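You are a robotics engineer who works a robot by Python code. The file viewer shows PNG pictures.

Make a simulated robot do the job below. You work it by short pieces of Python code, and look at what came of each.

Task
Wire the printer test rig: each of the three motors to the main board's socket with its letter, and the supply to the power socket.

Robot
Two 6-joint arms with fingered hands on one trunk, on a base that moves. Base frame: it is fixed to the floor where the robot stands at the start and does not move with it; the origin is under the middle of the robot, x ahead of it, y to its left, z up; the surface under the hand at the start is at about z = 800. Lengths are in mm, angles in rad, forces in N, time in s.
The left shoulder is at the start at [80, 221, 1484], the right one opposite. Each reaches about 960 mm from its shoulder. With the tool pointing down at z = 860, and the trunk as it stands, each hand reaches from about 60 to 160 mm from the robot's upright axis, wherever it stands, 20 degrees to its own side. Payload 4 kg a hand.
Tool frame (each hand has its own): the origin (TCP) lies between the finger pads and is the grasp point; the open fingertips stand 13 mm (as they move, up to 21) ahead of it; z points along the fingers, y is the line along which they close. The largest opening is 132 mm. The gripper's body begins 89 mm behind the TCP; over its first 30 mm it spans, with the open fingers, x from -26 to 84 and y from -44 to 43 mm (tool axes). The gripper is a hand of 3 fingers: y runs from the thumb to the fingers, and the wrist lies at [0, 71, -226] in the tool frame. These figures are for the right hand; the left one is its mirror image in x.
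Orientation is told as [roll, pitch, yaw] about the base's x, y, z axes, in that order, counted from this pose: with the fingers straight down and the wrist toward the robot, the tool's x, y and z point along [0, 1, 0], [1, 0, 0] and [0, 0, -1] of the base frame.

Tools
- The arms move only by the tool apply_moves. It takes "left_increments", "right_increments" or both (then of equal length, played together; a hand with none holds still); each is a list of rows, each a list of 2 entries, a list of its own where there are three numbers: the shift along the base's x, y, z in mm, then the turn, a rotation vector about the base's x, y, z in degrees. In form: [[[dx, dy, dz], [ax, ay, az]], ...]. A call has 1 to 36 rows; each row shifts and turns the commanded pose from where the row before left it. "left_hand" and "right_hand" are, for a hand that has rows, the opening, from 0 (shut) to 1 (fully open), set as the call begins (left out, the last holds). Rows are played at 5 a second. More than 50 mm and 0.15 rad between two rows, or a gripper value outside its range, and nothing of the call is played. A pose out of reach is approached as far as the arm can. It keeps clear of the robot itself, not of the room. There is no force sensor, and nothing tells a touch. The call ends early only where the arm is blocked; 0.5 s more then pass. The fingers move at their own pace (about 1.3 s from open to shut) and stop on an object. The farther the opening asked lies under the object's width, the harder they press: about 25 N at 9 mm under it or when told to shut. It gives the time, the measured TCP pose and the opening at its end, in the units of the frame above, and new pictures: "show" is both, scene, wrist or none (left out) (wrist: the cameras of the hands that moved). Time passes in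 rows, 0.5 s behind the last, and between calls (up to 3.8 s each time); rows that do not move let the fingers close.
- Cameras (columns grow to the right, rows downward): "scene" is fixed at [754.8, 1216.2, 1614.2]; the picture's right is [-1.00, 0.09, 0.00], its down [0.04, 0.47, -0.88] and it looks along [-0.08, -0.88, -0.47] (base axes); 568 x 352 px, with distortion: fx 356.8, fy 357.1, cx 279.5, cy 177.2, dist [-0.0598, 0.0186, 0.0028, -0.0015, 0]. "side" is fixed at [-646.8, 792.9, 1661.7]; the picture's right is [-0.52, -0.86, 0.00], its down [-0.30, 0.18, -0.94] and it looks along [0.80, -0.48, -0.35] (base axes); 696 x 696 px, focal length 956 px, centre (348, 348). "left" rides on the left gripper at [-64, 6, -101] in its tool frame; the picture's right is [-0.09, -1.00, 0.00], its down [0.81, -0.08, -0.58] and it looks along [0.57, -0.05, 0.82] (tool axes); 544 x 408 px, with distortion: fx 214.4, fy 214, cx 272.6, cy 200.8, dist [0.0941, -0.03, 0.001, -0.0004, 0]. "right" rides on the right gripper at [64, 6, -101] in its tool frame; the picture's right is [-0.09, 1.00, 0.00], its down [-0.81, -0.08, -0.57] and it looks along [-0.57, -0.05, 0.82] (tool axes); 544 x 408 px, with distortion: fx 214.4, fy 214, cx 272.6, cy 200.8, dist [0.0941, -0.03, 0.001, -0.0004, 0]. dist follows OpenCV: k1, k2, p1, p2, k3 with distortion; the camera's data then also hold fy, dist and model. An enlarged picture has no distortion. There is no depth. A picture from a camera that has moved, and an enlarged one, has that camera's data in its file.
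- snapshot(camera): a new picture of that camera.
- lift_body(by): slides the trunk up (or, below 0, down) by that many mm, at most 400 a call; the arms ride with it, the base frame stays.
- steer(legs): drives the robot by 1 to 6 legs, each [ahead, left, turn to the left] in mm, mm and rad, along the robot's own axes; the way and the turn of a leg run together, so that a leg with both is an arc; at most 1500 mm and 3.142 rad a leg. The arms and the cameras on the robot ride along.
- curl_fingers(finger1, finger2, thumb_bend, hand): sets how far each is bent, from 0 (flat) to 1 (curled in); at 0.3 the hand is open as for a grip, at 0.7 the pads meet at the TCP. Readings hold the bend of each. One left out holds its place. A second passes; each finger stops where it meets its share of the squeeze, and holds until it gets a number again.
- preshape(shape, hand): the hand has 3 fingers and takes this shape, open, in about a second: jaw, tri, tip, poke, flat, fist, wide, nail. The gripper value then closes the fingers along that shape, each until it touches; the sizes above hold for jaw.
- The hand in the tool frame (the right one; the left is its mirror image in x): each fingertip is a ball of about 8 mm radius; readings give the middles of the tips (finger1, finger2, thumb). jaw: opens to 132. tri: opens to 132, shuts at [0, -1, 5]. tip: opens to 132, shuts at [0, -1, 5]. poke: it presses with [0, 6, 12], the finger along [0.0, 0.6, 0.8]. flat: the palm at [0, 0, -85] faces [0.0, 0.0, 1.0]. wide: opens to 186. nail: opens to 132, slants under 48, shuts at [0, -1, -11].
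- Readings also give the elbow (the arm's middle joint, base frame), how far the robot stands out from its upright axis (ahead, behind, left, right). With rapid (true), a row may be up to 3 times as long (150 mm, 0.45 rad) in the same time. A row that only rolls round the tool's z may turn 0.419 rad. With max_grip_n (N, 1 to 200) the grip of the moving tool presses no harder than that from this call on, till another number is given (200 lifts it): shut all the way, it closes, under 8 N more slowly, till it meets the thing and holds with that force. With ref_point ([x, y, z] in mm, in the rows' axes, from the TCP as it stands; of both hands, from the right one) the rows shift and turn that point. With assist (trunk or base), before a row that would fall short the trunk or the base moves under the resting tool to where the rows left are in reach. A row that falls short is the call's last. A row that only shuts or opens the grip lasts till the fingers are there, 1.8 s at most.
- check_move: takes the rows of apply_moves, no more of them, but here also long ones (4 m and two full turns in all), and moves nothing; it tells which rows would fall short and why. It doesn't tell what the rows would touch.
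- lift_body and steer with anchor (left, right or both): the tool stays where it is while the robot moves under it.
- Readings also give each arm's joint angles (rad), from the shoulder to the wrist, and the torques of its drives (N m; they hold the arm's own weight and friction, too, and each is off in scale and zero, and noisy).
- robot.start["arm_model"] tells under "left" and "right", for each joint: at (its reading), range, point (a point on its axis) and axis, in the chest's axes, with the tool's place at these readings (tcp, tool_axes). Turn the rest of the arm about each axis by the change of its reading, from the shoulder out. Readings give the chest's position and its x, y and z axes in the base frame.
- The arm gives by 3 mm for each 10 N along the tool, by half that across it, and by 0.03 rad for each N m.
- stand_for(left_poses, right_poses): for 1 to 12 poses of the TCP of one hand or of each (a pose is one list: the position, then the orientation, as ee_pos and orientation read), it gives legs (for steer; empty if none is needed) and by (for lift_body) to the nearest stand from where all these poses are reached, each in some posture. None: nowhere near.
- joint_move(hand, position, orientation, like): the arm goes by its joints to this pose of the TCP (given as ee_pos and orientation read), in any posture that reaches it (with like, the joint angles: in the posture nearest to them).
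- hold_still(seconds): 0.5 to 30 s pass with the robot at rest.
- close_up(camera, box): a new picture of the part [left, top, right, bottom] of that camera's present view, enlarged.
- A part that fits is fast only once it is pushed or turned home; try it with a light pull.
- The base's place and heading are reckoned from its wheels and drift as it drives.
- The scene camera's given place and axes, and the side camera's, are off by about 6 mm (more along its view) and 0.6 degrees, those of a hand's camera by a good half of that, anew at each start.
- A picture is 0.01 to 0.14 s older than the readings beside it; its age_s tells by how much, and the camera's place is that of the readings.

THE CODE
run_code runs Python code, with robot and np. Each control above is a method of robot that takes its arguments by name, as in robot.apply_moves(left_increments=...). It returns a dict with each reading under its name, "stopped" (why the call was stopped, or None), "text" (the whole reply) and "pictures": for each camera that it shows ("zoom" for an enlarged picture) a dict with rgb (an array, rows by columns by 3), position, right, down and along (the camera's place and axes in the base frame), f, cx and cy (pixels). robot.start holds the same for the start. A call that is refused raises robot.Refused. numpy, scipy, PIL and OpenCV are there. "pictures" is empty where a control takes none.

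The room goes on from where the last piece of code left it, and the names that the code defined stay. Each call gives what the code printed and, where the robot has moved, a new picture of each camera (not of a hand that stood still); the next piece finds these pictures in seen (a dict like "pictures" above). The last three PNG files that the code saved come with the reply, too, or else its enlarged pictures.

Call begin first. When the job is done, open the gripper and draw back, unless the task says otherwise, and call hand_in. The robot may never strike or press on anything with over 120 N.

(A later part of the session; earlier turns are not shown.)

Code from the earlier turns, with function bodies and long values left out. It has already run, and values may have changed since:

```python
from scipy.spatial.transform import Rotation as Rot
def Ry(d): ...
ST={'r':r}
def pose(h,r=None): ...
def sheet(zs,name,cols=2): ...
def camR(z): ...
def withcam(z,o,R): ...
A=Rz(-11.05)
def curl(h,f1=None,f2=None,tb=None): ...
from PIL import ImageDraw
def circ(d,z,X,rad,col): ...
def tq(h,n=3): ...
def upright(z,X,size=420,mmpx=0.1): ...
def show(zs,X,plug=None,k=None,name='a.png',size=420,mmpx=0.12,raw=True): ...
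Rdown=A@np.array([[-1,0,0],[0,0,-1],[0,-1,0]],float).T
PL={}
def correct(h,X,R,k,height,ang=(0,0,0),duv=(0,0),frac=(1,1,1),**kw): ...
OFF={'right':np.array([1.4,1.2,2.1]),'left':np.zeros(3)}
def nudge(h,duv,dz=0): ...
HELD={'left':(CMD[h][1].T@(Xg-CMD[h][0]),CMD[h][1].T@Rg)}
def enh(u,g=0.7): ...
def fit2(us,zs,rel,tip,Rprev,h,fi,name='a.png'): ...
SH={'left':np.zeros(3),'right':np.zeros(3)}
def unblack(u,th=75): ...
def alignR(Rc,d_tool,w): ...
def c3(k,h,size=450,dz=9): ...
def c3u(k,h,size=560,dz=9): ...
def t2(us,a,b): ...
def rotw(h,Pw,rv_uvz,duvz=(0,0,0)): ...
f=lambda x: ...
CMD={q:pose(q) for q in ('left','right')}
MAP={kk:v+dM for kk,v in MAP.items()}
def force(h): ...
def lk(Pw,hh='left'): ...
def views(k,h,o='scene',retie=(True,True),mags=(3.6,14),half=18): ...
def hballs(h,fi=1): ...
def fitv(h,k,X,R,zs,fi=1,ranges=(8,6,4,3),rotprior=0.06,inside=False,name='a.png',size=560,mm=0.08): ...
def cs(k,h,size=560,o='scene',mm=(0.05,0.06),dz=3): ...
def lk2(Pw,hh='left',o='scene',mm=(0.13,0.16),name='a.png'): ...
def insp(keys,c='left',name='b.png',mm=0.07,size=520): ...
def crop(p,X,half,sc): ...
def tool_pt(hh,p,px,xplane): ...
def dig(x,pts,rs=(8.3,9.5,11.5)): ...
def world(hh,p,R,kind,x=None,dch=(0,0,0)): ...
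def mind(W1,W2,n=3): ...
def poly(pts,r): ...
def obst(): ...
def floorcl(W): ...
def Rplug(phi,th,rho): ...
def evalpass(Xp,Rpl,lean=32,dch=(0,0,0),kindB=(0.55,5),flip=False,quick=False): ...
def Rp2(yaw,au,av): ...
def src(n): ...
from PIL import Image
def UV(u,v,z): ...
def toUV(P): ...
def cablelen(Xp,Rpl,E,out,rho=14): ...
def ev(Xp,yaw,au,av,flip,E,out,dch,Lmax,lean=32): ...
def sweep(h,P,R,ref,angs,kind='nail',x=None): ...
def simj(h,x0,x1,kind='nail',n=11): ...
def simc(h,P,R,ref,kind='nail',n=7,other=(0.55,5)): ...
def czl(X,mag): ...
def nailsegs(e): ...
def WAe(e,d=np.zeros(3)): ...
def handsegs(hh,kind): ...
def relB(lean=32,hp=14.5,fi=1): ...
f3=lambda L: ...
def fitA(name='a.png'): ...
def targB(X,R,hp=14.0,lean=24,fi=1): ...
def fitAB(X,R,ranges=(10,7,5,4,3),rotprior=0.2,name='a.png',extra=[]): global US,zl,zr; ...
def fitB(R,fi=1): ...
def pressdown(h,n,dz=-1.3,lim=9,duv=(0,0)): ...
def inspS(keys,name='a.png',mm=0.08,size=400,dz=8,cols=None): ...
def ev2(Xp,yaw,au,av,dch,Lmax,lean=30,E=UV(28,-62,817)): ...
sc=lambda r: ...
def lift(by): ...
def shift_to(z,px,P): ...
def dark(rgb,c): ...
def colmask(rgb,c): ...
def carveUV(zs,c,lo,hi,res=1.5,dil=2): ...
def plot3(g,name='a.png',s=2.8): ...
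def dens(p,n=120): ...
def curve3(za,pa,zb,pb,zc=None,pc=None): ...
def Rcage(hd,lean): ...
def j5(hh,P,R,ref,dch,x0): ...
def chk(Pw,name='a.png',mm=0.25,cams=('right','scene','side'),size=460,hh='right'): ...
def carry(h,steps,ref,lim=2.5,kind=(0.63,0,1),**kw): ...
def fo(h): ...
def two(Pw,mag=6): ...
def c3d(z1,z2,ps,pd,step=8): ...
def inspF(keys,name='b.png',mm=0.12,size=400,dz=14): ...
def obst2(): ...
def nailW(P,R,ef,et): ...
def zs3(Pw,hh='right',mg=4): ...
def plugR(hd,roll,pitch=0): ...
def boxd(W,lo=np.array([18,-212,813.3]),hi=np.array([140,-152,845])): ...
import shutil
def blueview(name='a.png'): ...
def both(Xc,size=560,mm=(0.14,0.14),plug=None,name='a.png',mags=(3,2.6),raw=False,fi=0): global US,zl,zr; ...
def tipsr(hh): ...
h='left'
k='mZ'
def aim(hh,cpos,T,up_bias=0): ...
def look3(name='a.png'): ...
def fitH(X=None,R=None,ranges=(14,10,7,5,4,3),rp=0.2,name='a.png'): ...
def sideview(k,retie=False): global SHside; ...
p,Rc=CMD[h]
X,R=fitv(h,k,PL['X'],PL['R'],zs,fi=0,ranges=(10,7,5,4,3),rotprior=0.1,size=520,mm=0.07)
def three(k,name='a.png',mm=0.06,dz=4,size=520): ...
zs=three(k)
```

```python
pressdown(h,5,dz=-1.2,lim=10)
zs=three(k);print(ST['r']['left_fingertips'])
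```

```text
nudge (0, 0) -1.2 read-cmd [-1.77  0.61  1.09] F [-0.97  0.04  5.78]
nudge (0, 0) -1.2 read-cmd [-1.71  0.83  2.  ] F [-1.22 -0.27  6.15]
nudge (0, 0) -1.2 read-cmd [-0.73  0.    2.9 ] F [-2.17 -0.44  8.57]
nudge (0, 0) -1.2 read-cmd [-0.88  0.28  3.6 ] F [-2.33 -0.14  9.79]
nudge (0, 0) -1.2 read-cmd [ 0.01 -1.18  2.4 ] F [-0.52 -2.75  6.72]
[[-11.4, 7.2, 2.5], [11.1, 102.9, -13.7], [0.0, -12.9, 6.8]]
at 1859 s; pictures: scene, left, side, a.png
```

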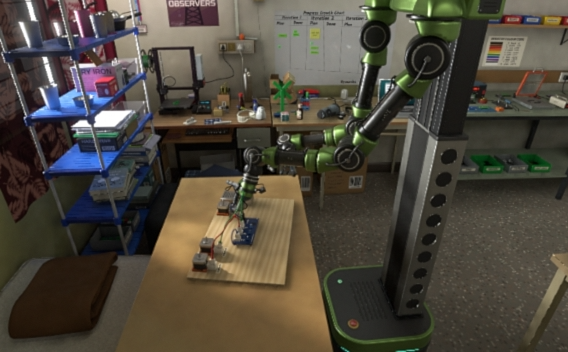

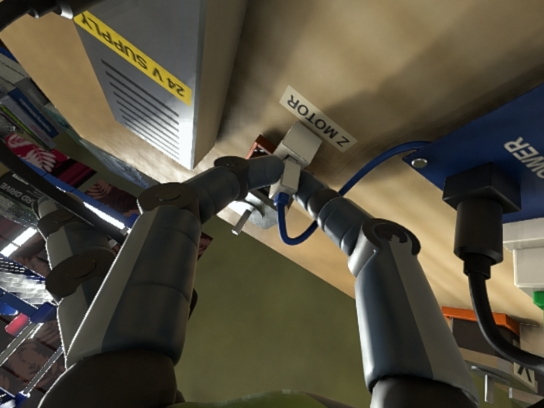

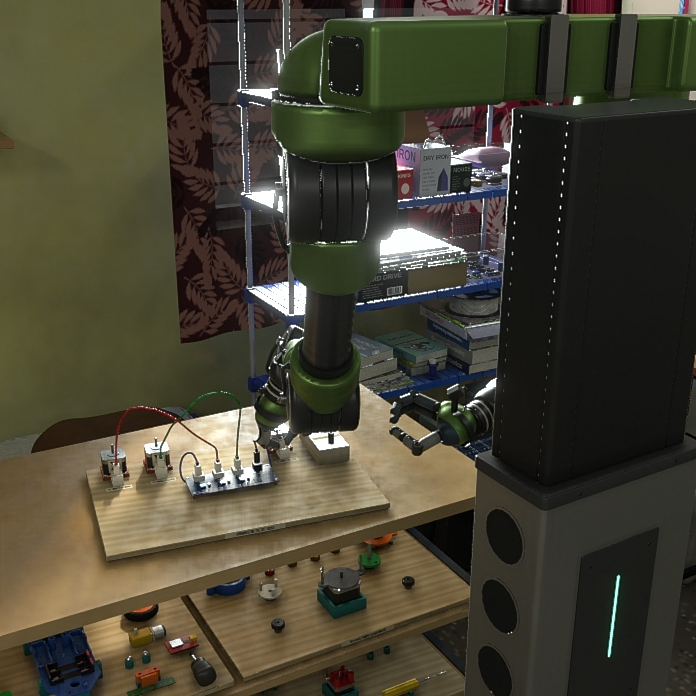

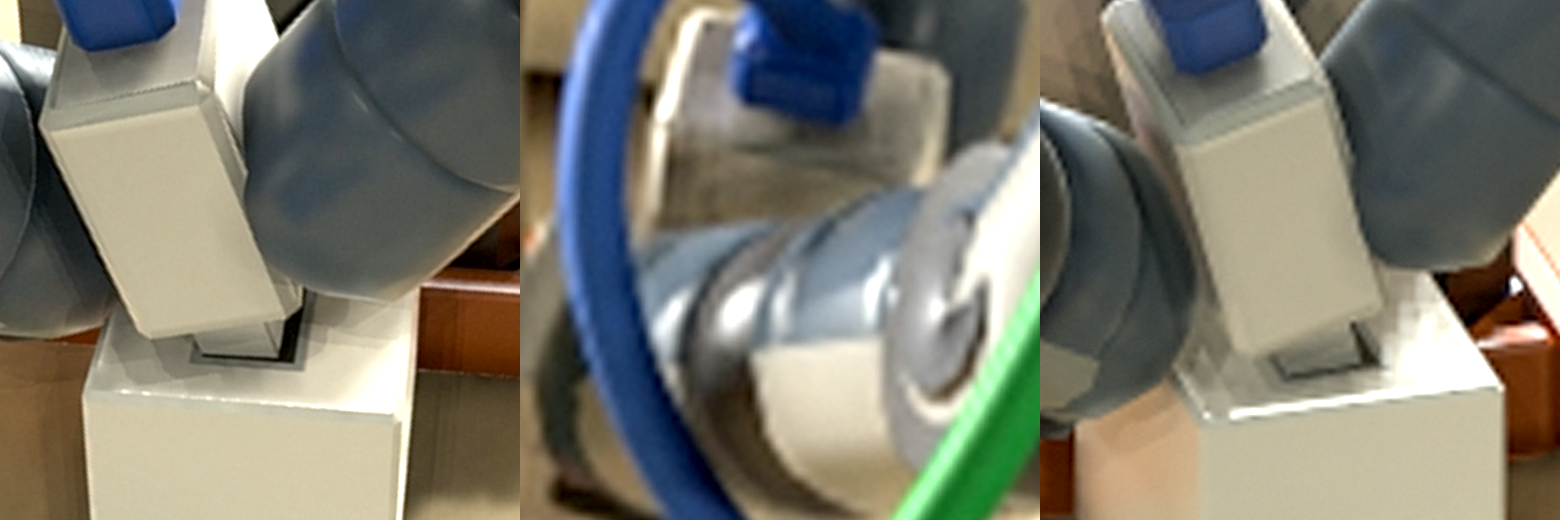

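```python
Rt=PL['R'];Rg=Rot.from_rotvec(A[:,0]*-22,degrees=True).as_matrix()@Rt
Xg=MAP[k]+A@[0,1.2,3.5]
# re-tie left camera by eye: slot near edge
X,R=fitv(h,k,Xg,Rg,zs,fi=0,ranges=(16,12,9,7,5,4,3),rotprior=0.2,size=520,mm=0.09,inside=True)
p,Rc=pose(h);T=[p+OFF[h]+Rc@np.array(t) for t in ST['r']['left_fingertips']]
print('tips rel slot',[A.T@(T[i]-MAP[k]) for i in (0,2)],'in plug',[R.T@(T[i]-X) for i in (0,2)],force(h),ST['r']['left_bend'])
ims=[]
for z in zs:
    u=upright(z,MAP[k]+[0,0,10],520,0.12);im=Image.fromarray(enh(u,0.8));d=ImageDraw.Draw(im)
    for i in (0,2):circ(d,u,T[i],8,(0,255,0))
    ims.append(np.array(im))
sheet(ims,'b.png',3)
```

```text
edges [85, 87, 90] median res px 0.44 
tip rel slot (u,v,z) [ 1.07 -0.31 -2.5 ] angles about u,v,z [-16.91  -5.95   0.94]
tips rel slot [array([-4.03, -8.34, 13.54]), array([ 1.42, 13.31,  6.17])] in plug [array([ -3.73,  -6.66, -12.34]), array([ 1.63, -5.35, 10.5 ])] [ 1.05 -1.64  1.4 ] [0.71, 0.0, 0.7]
at 1860 s; pictures: scene, left, side, a.png, b.png
```

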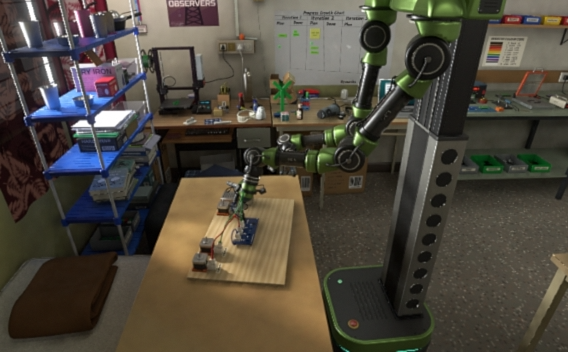

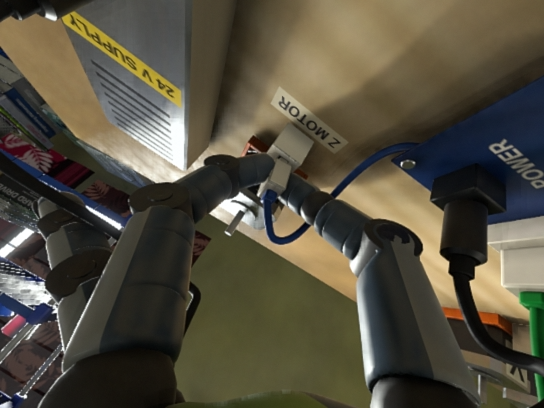

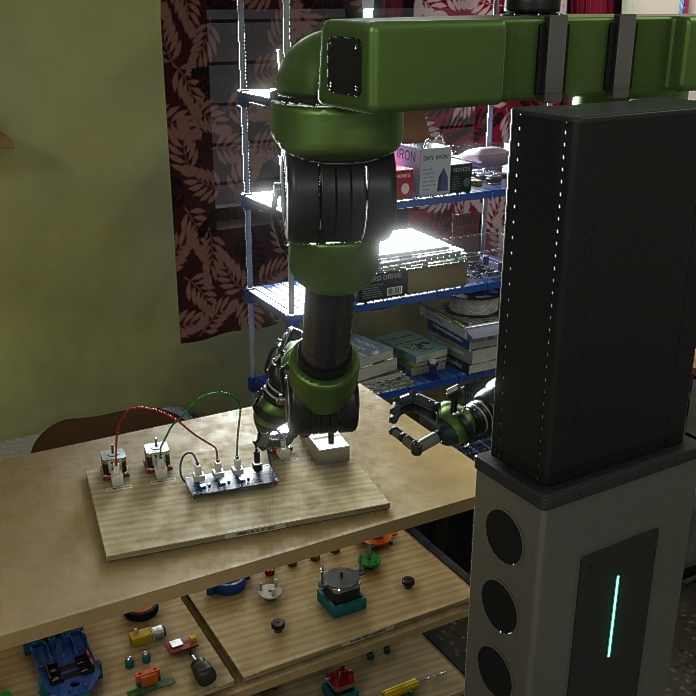

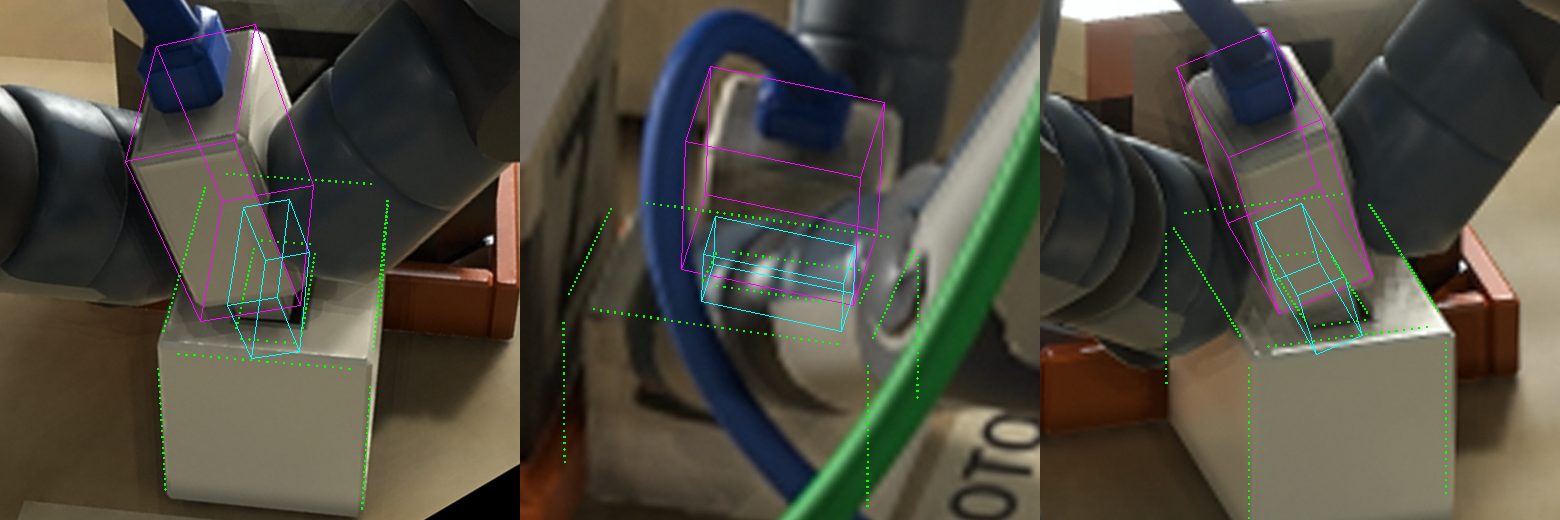

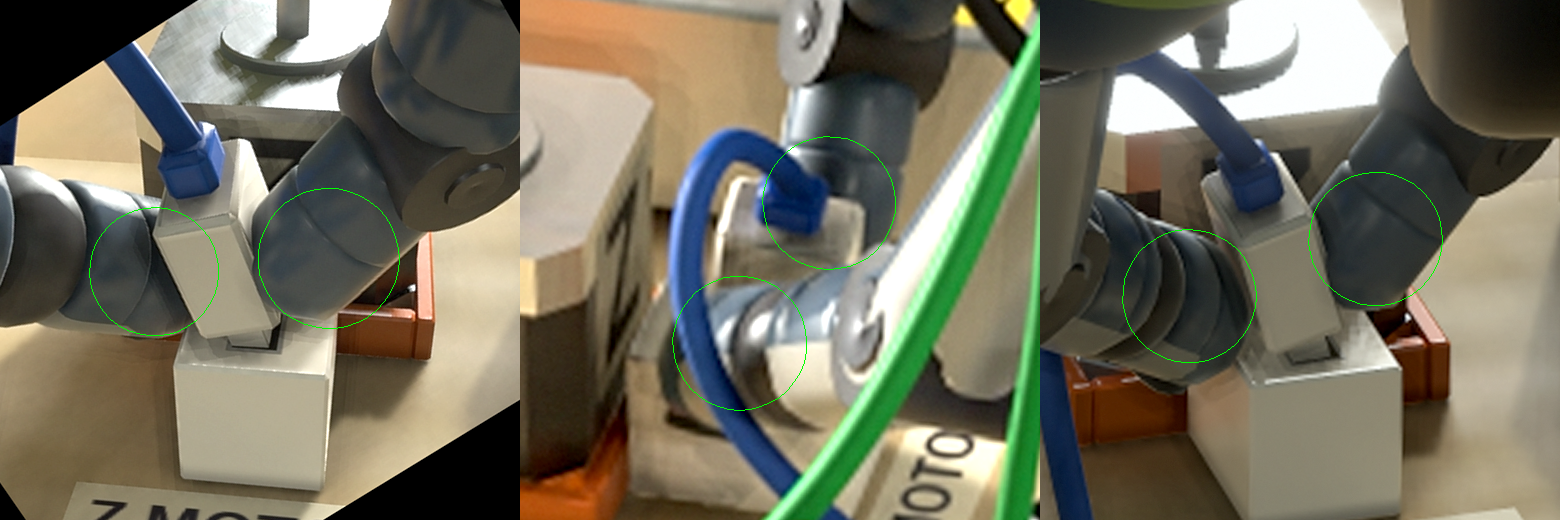

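```python
Pv=MAP[k]+A@[0,0,-1.5]
for i in range(3): rotw(h,Pv,(4,1,0),(0,-0.2,0))
zs=three(k,mm=0.09,dz=8)
```

```text
rot (4, 1, 0) read-cmd [0.11 0.79 1.7 ] F [-0.71  1.16  4.06] [[-11.8, 6.6, 3.8], [11.1, 102.9, -13.7], [-0.4, -10.6, 4.9]]
rot (4, 1, 0) read-cmd [-1.2   1.09 -0.19] F [-1.28  0.81  1.32] [[-11.8, 8.7, 4.2], [11.1, 102.9, -13.7], [0.1, -8.7, 4.4]]
rot (4, 1, 0) read-cmd [-1.   -0.49  0.67] F [-0.73  1.55  1.7 ] [[-12.7, 7.6, 3.7], [11.1, 102.9, -13.7], [0.1, -10.2, 5.0]]
at 1867 s; pictures: scene, left, side, a.png
```

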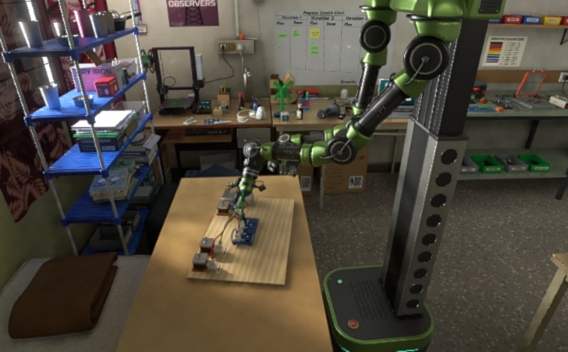

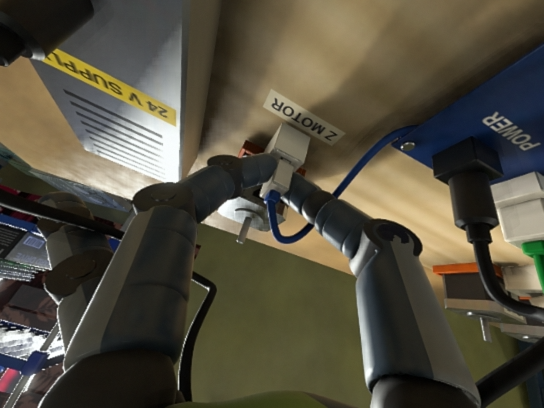

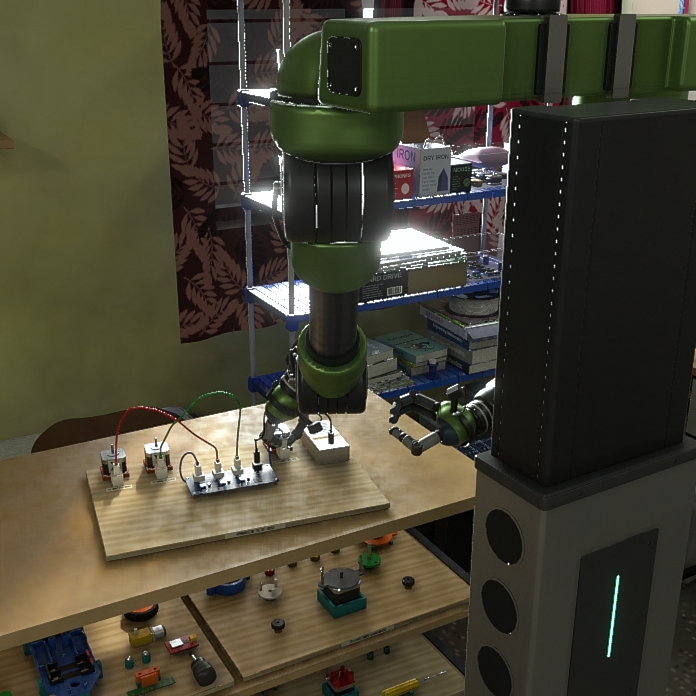

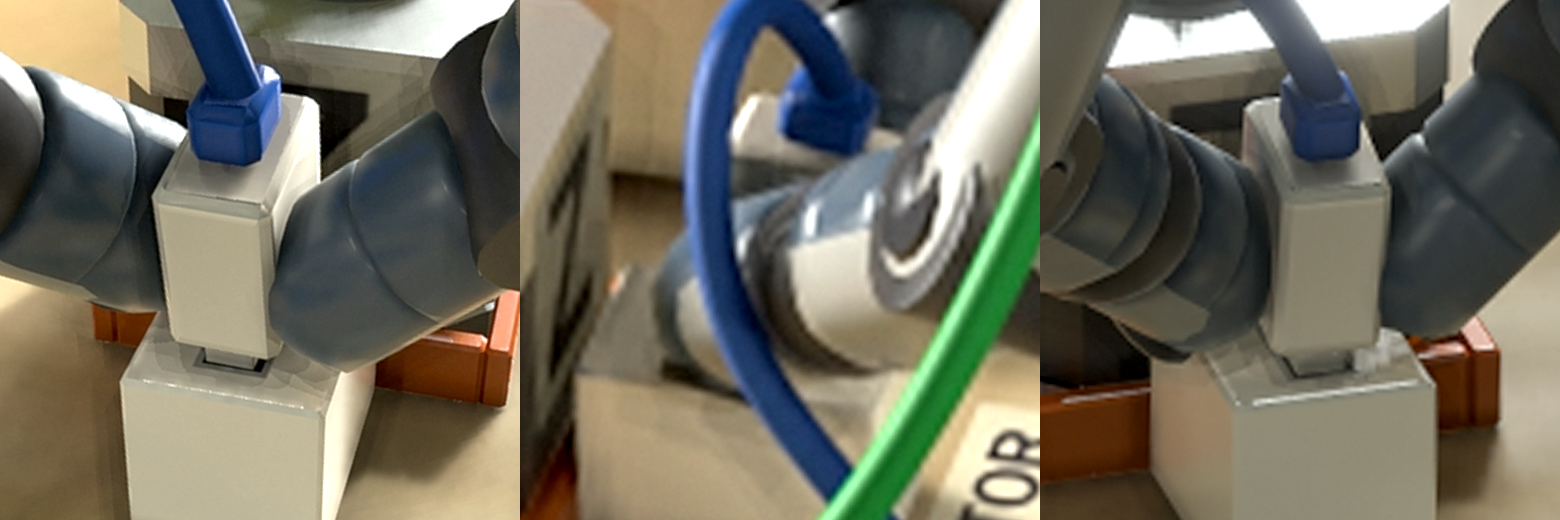

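```python
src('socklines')
Rup=Rdown if (R[:,0]@Rdown[:,0])>0 else Rdown@Ry(180)
Rg=Rot.from_rotvec(A@np.array([-1,-5,0.]),degrees=True).as_matrix()@Rup
X,R=fitv(h,k,MAP[k]+A@[-0.3,0,3.6],Rg,zs[1:],fi=0,ranges=(14,10,7,5,4,3),rotprior=0.2,size=520,mm=0.08,inside=True)
us=show(zs,X+[0,0,6],(X,R),k,size=520,mmpx=0.08,raw=False)
p,Rc=pose(h);T=[p+OFF[h]+Rc@np.array(t) for t in ST['r']['left_fingertips']]
print('tips rel slot',[A.T@(T[i]-MAP[k]) for i in (0,2)],'in plug',[R.T@(T[i]-X) for i in (0,2)],ST['r']['left_bend'])
```

```text
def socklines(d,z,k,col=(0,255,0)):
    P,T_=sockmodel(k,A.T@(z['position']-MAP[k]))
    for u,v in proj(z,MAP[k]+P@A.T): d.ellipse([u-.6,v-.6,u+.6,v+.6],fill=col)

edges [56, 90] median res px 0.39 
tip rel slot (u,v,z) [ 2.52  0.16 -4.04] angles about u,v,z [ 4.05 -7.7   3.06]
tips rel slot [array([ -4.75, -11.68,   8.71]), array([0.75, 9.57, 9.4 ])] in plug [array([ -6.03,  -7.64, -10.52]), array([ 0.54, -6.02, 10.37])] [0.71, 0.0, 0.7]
at 1867 s; pictures: a.png
```

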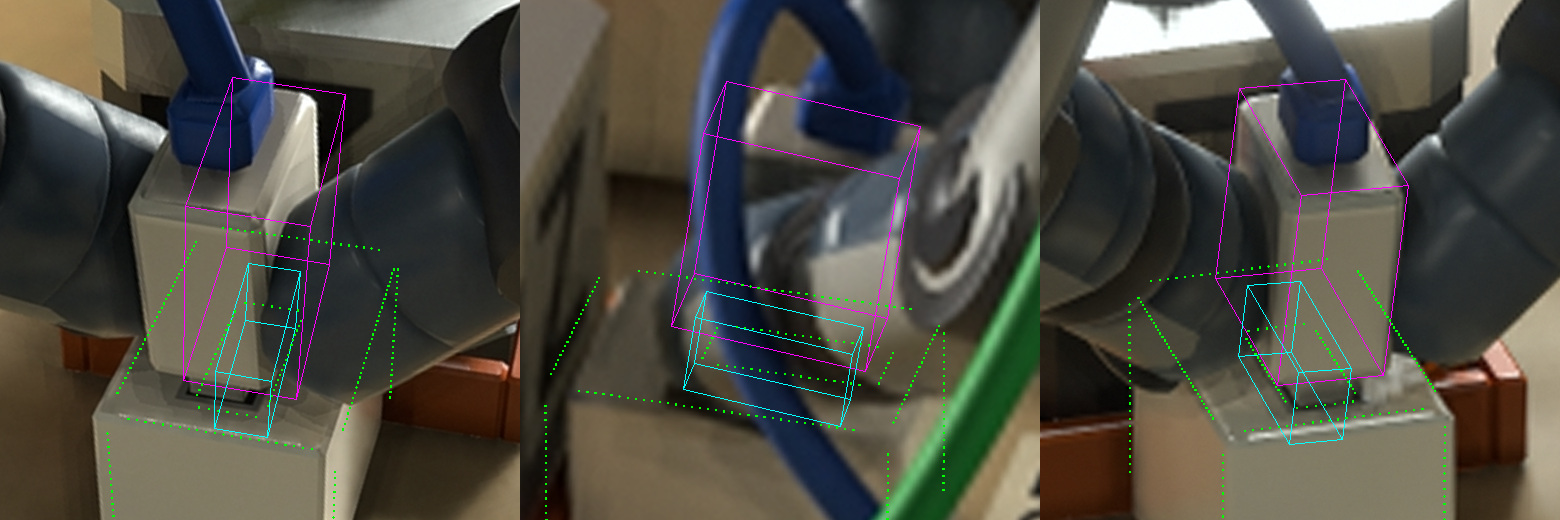

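```python
d=us[0]['right']*0.72+us[0]['down']*0.35;SH['left']=SH['left']+d;zs[0]=withcam(zs[0],zs[0]['position']+d,camR(zs[0]))
Rg=Rot.from_rotvec(A@np.array([-1,-10,0.]),degrees=True).as_matrix()@Rup
X,R=fitv(h,k,MAP[k]+A@[-0.8,0.3,3.6],Rg,zs,fi=0,ranges=(7,5,4,3),rotprior=0.15,size=520,mm=0.08,inside=True)
us=show(zs,X+[0,0,6],(X,R),k,size=520,mmpx=0.08,raw=False)
print('tips rel slot',[A.T@(T[i]-MAP[k]) for i in (0,2)],'in plug',[R.T@(T[i]-X) for i in (0,2)],ST['r']['left_bend'])
ims=[]
for z in zs:
    u=upright(z,MAP[k]+[0,0,10],520,0.1);im=Image.fromarray(enh(u,0.8));d=ImageDraw.Draw(im)
    for i in (0,2):circ(d,u,T[i],8,(0,255,0))
    ims.append(np.array(im))
sheet(ims,'b.png',3)
```

```text
edges [97, 66, 87] median res px 0.48 
tip rel slot (u,v,z) [-0.47 -0.22 -2.64] angles about u,v,z [-1.11 -8.9  -3.37]
tips rel slot [array([ -4.75, -11.68,   8.71]), array([0.75, 9.57, 9.4 ])] in plug [array([ -1.81,  -4.8 , -11.87]), array([ 2.52, -5.13,  9.66])] [0.71, 0.0, 0.7]
at 1867 s; pictures: a.png, b.png
```

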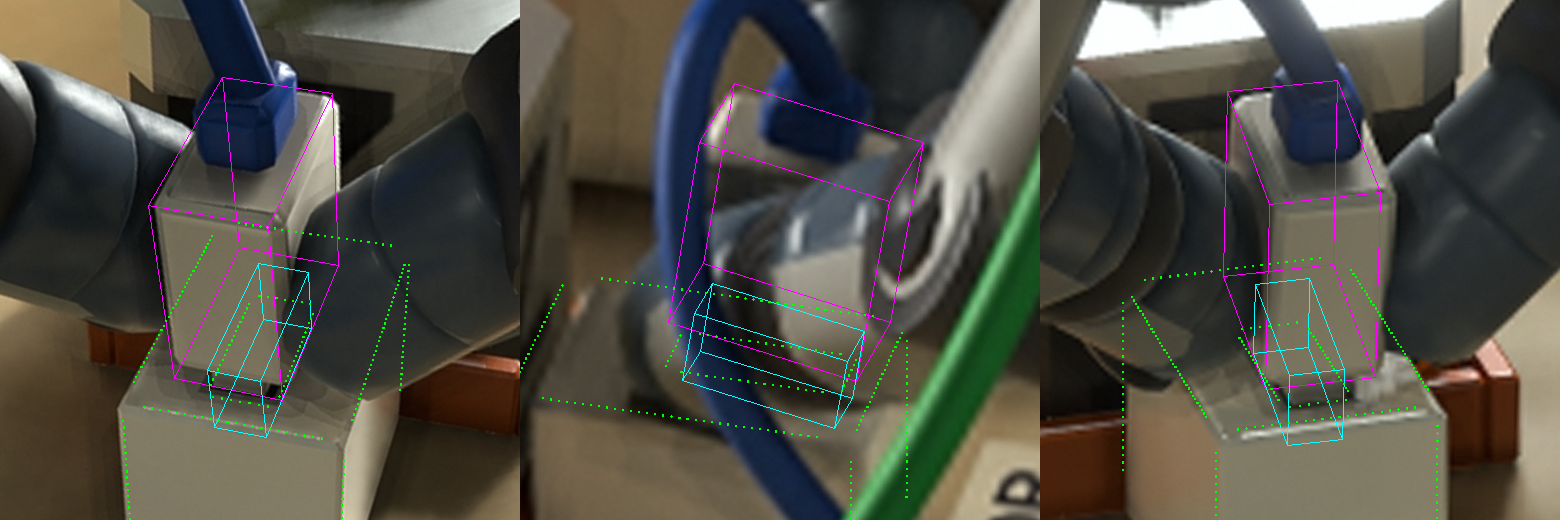

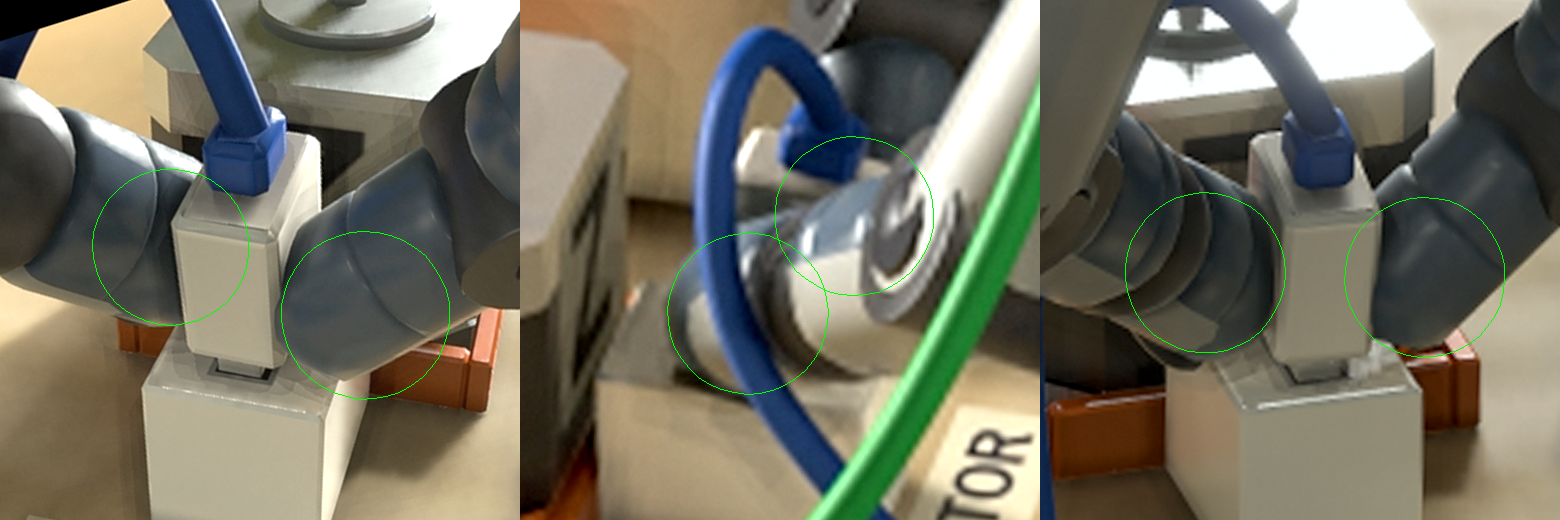

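```python
for i in range(2): rotw(h,Pv,(1,3,2),(0.4,0,-0.3))
zs=three(k,mm=0.09,dz=8,name='b.png')
Rg=Rot.from_rotvec(A@np.array([0,-3,0.]),degrees=True).as_matrix()@Rup
X,R=fitv(h,k,MAP[k]+A@[-0.3,0,3.8],Rg,zs,fi=0,ranges=(10,7,5,4,3),rotprior=0.15,size=520,mm=0.08,inside=True)
us=show(zs,X+[0,0,6],(X,R),k,size=520,mmpx=0.08,raw=False)
```

```text
rot (1, 3, 2) read-cmd [-1.05  0.34  1.31] F [-1.22  2.07  1.37] [[-12.1, 8.9, 3.5], [11.1, 102.9, -13.7], [0.5, -9.1, 4.0]]
rot (1, 3, 2) read-cmd [-0.5 -0.8 -0.1] F [-0.15  0.13  0.78] [[-12.2, 6.3, 3.4], [11.1, 102.9, -13.7], [0.1, -11.7, 5.1]]
edges [70, 62, 107] median res px 0.55 
tip rel slot (u,v,z) [-0.54  0.67 -2.49] angles about u,v,z [ 3.14 -2.65  2.24]
at 1878 s; pictures: scene, left, side, b.png, a.png
```

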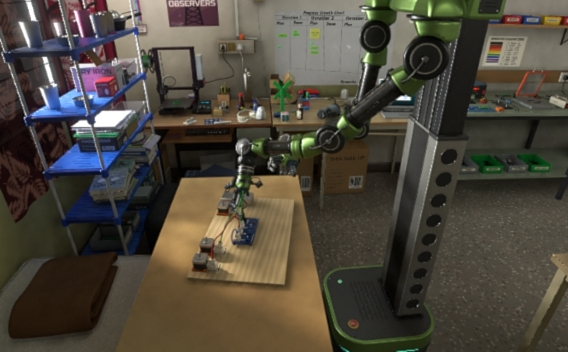

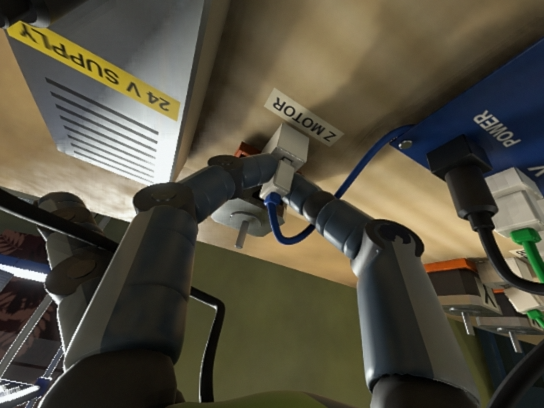

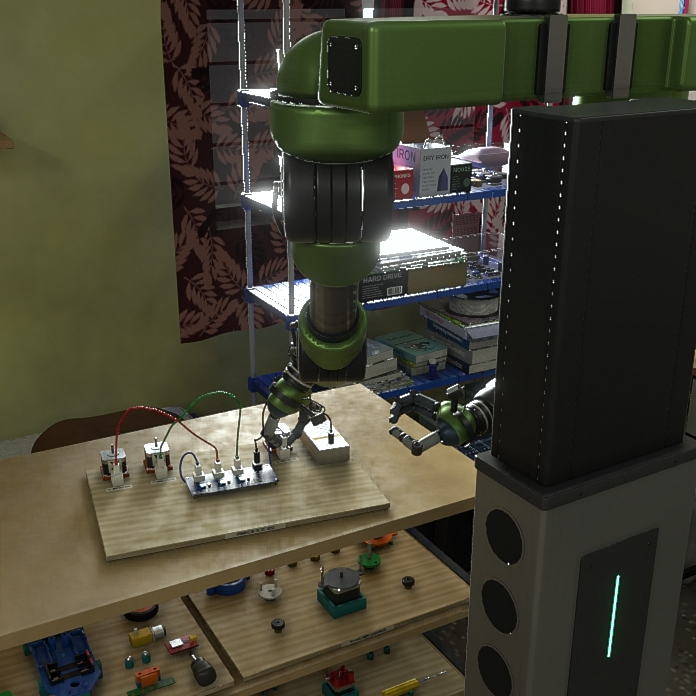

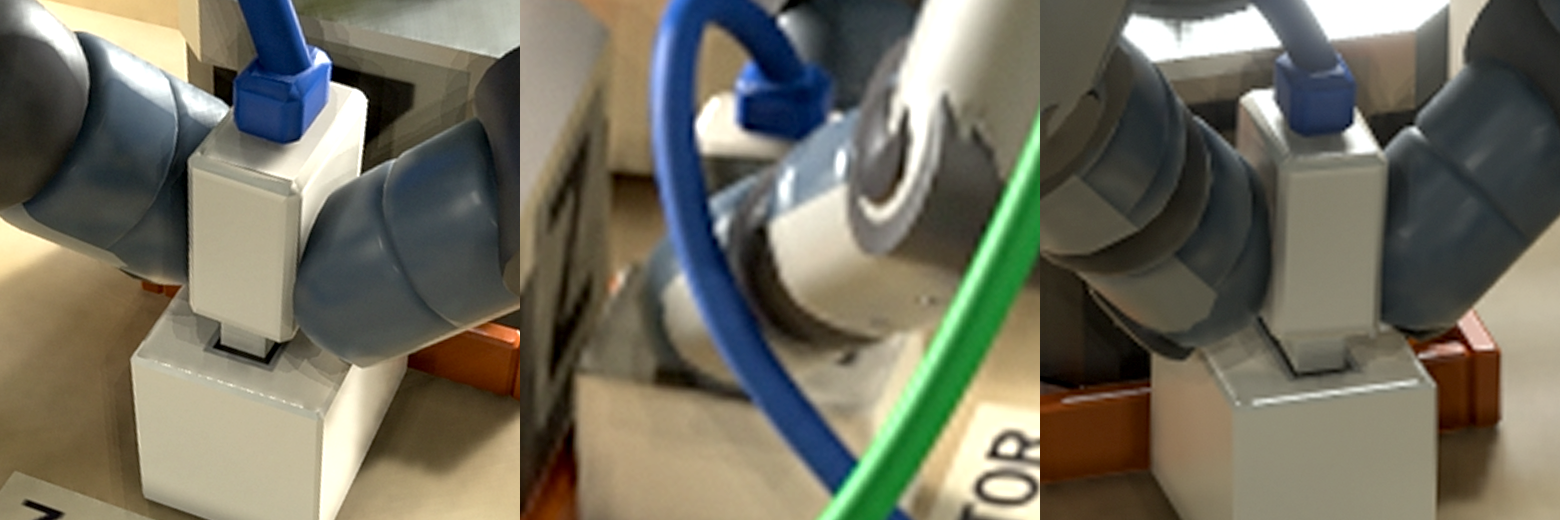

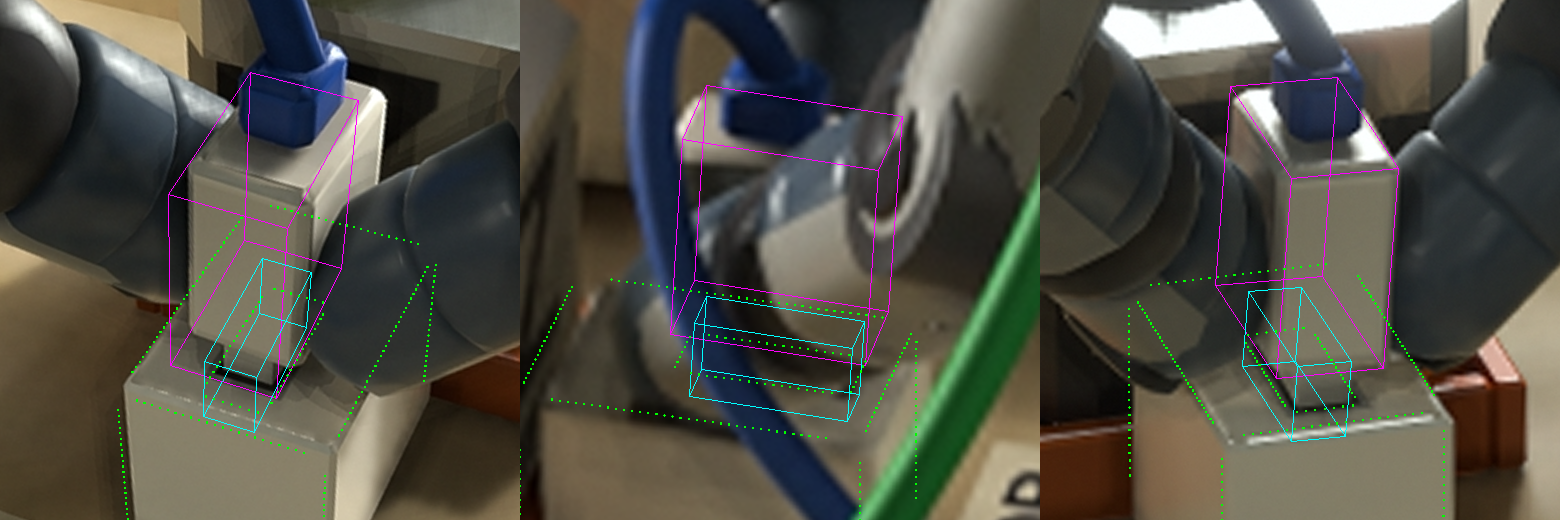

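```python
p,Rc=CMD[h]
F1n,THn=np.array([-10.5,10,3.4]),np.array([0,-9.5,3.8])
print('nominal line uvz',A.T@Rc@(THn-F1n),'mid rel slot',A.T@(p+OFF[h]+Rc@(F1n+THn)/2-MAP[k]),'tool z',A.T@Rc[:,2])
curl('left',0.688,None,0.668)
ST['r']=robot.hold_still(seconds=0.5);print(ST['r']['left_fingertips'],ST['r']['left_bend'],force(h))
zs=three(k,mm=0.09,dz=8)
```

```text
nominal line uvz [ 1.14 22.11  0.7 ] mid rel slot [ 2.06 -1.9   9.09] tool z [ 0.4   0.03 -0.92]
left tips [[-11.5, 10.8, 5.2], [11.1, 102.9, -13.7], [-0.1, -15.7, 5.3]] [0.68, 0.0, 0.66]
[[-11.5, 10.8, 5.2], [11.1, 102.9, -13.7], [-0.1, -15.7, 5.3]] [0.68, 0.0, 0.66] [ 1.13  0.06 -2.7 ]
at 1885 s; pictures: scene, left, side, a.png
```

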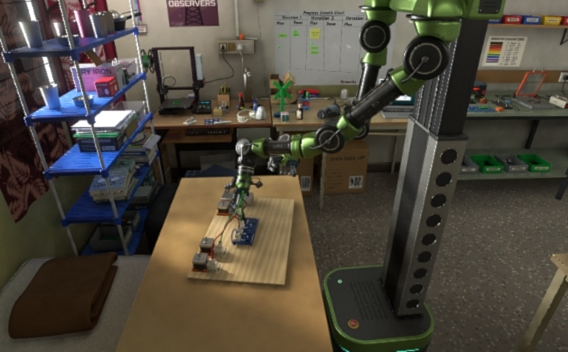

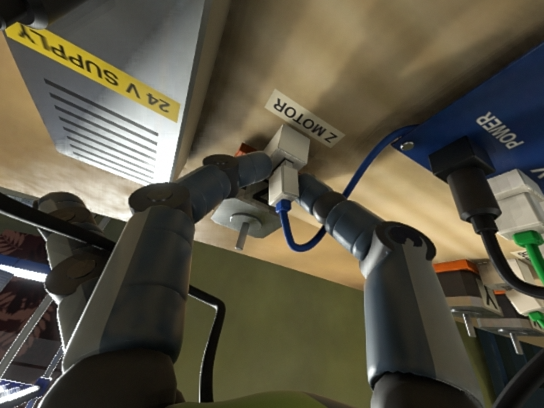

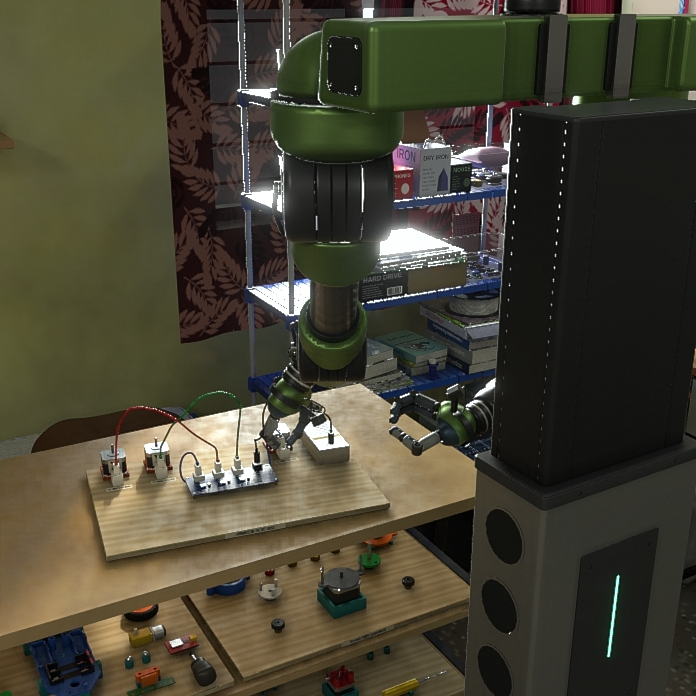

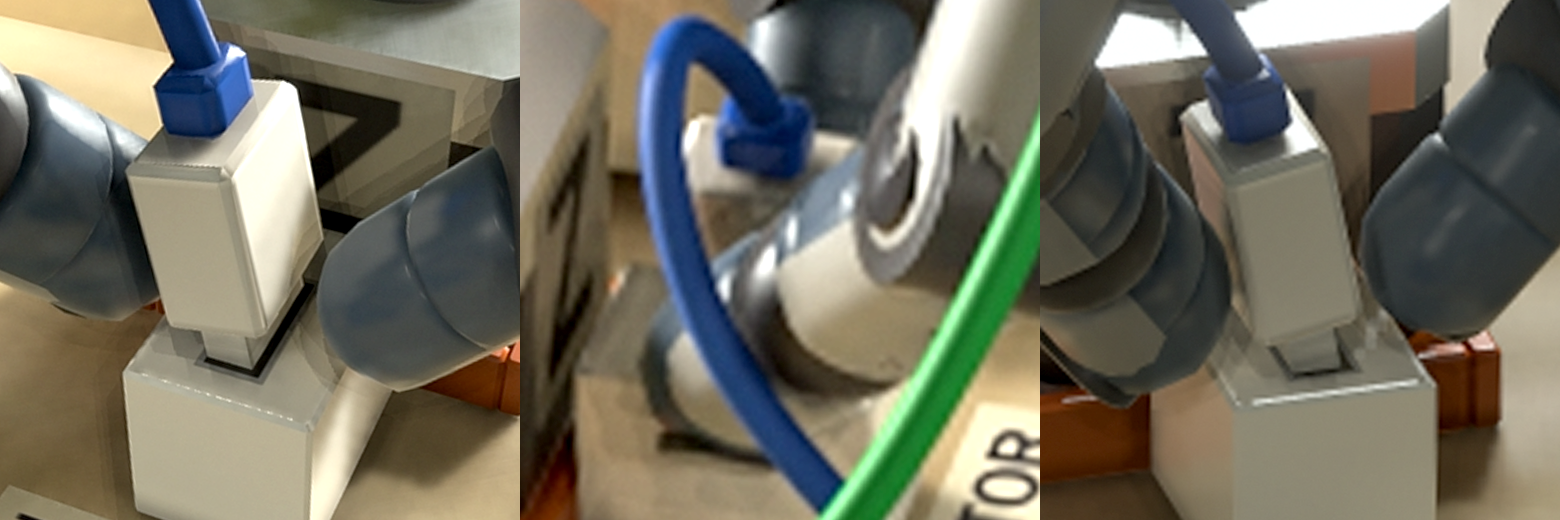

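```python
PL['t0']=tq(h,2)
nudge(h,(-1.0,0.3),1.5);nudge(h,(-1.0,0.3),1.5)
zs=three(k,mm=0.09,dz=8)
```

```text
nudge (-1.0, 0.3) 1.5 read-cmd [-0.88  0.17 -0.9 ] F [ 0.54 -0.13 -0.23]
nudge (-1.0, 0.3) 1.5 read-cmd [-0.84 -0.93 -1.9 ] F [ 0.57 -0.02 -0.65]
at 1887 s; pictures: scene, left, side, a.png
```

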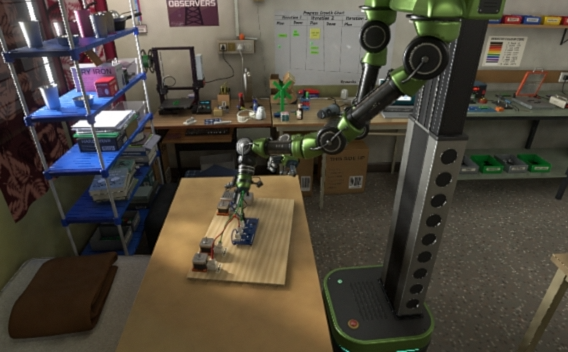

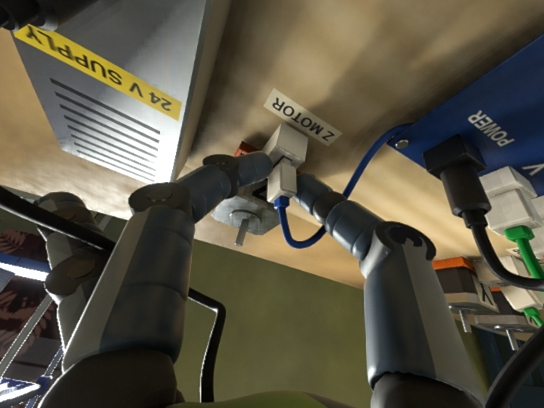

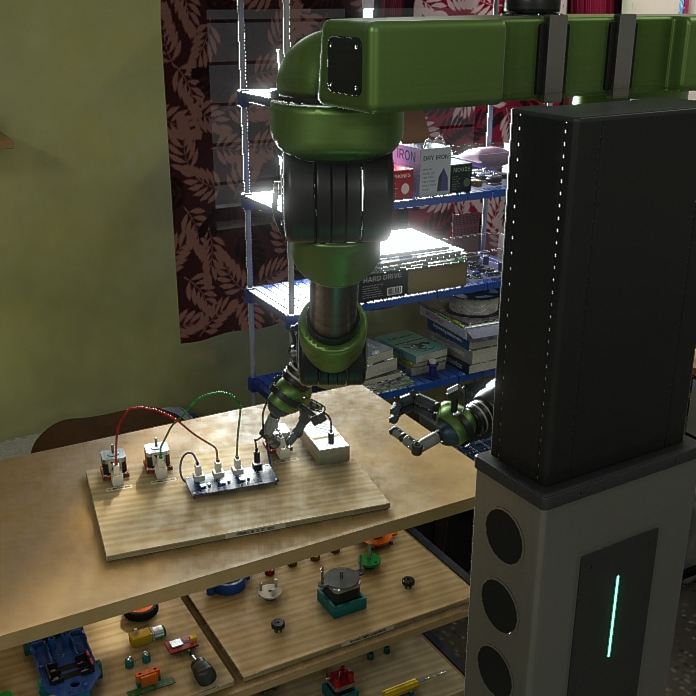

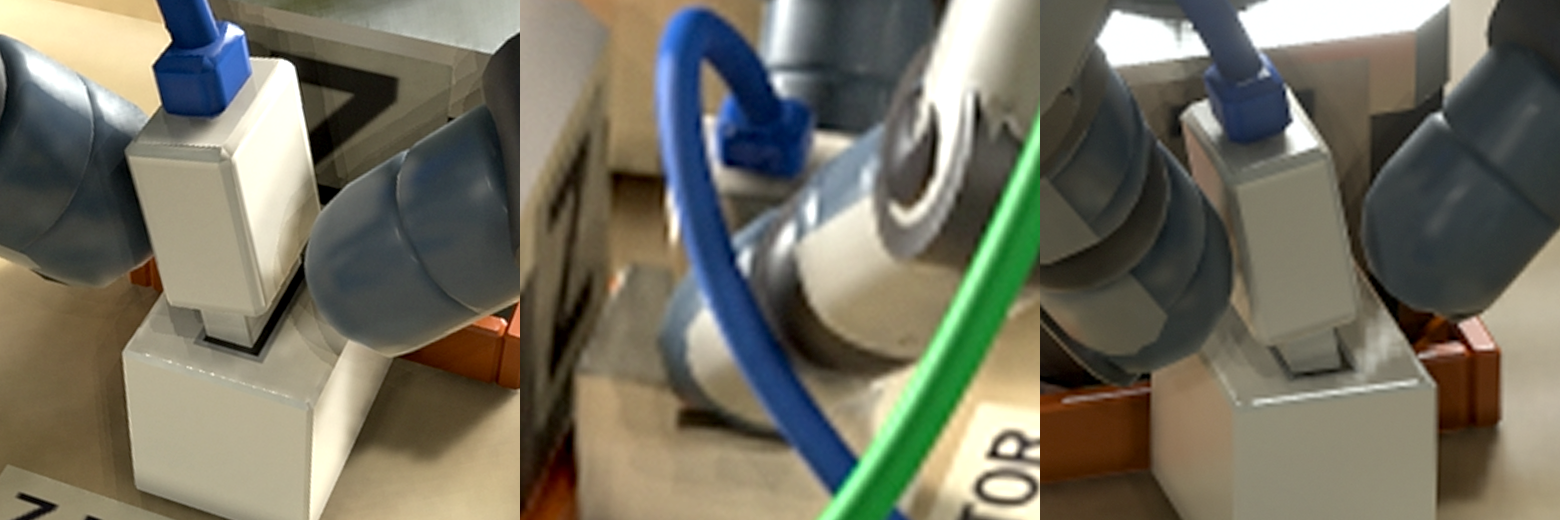

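```python
for i in range(4): nudge(h,(0.1,0.45),2.0)
ST['r']=robot.hold_still(seconds=0.5)
def tipsview(name='a.png',mm=0.1,dz=12):
    global zs,T
    zs=views(k,h,retie=(False,False))+[sideview(k)];p,Rc=pose(h);T=[p+OFF[h]+Rc@np.array(t) for t in ST['r'][h+'_fingertips']];ims=[]
    for z in zs:
        u=upright(z,MAP[k]+[0,0,dz],520,mm);im=Image.fromarray(enh(u,0.8));d=ImageDraw.Draw(im)
        for i in (0,2):circ(d,u,T[i],8,(0,255,0))
        ims.append(np.array(im))
    sheet(ims,name,3);print('tips rel slot',[A.T@(T[i]-MAP[k]) for i in (0,2)],ST['r'][h+'_bend'])
tipsview()
```

```text
nudge (0.1, 0.45) 2.0 read-cmd [ 0.88 -1.32 -0.8 ] F [ 0.71  0.05 -1.04]
nudge (0.1, 0.45) 2.0 read-cmd [ 0.06 -0.18 -0.6 ] F [-0.03 -0.28 -0.42]
nudge (0.1, 0.45) 2.0 read-cmd [ 0.37 -0.65  0.3 ] F [ 0.3  -0.22 -1.26]
nudge (0.1, 0.45) 2.0 read-cmd [-0.51  0.27 -0.4 ] F [ 0.47 -0.05 -1.19]
tips rel slot [array([ -0.37, -11.15,  17.23]), array([-1.56, 16.77, 17.97])] [0.68, 0.0, 0.67]
at 1891 s; pictures: scene, left, side, a.png
```

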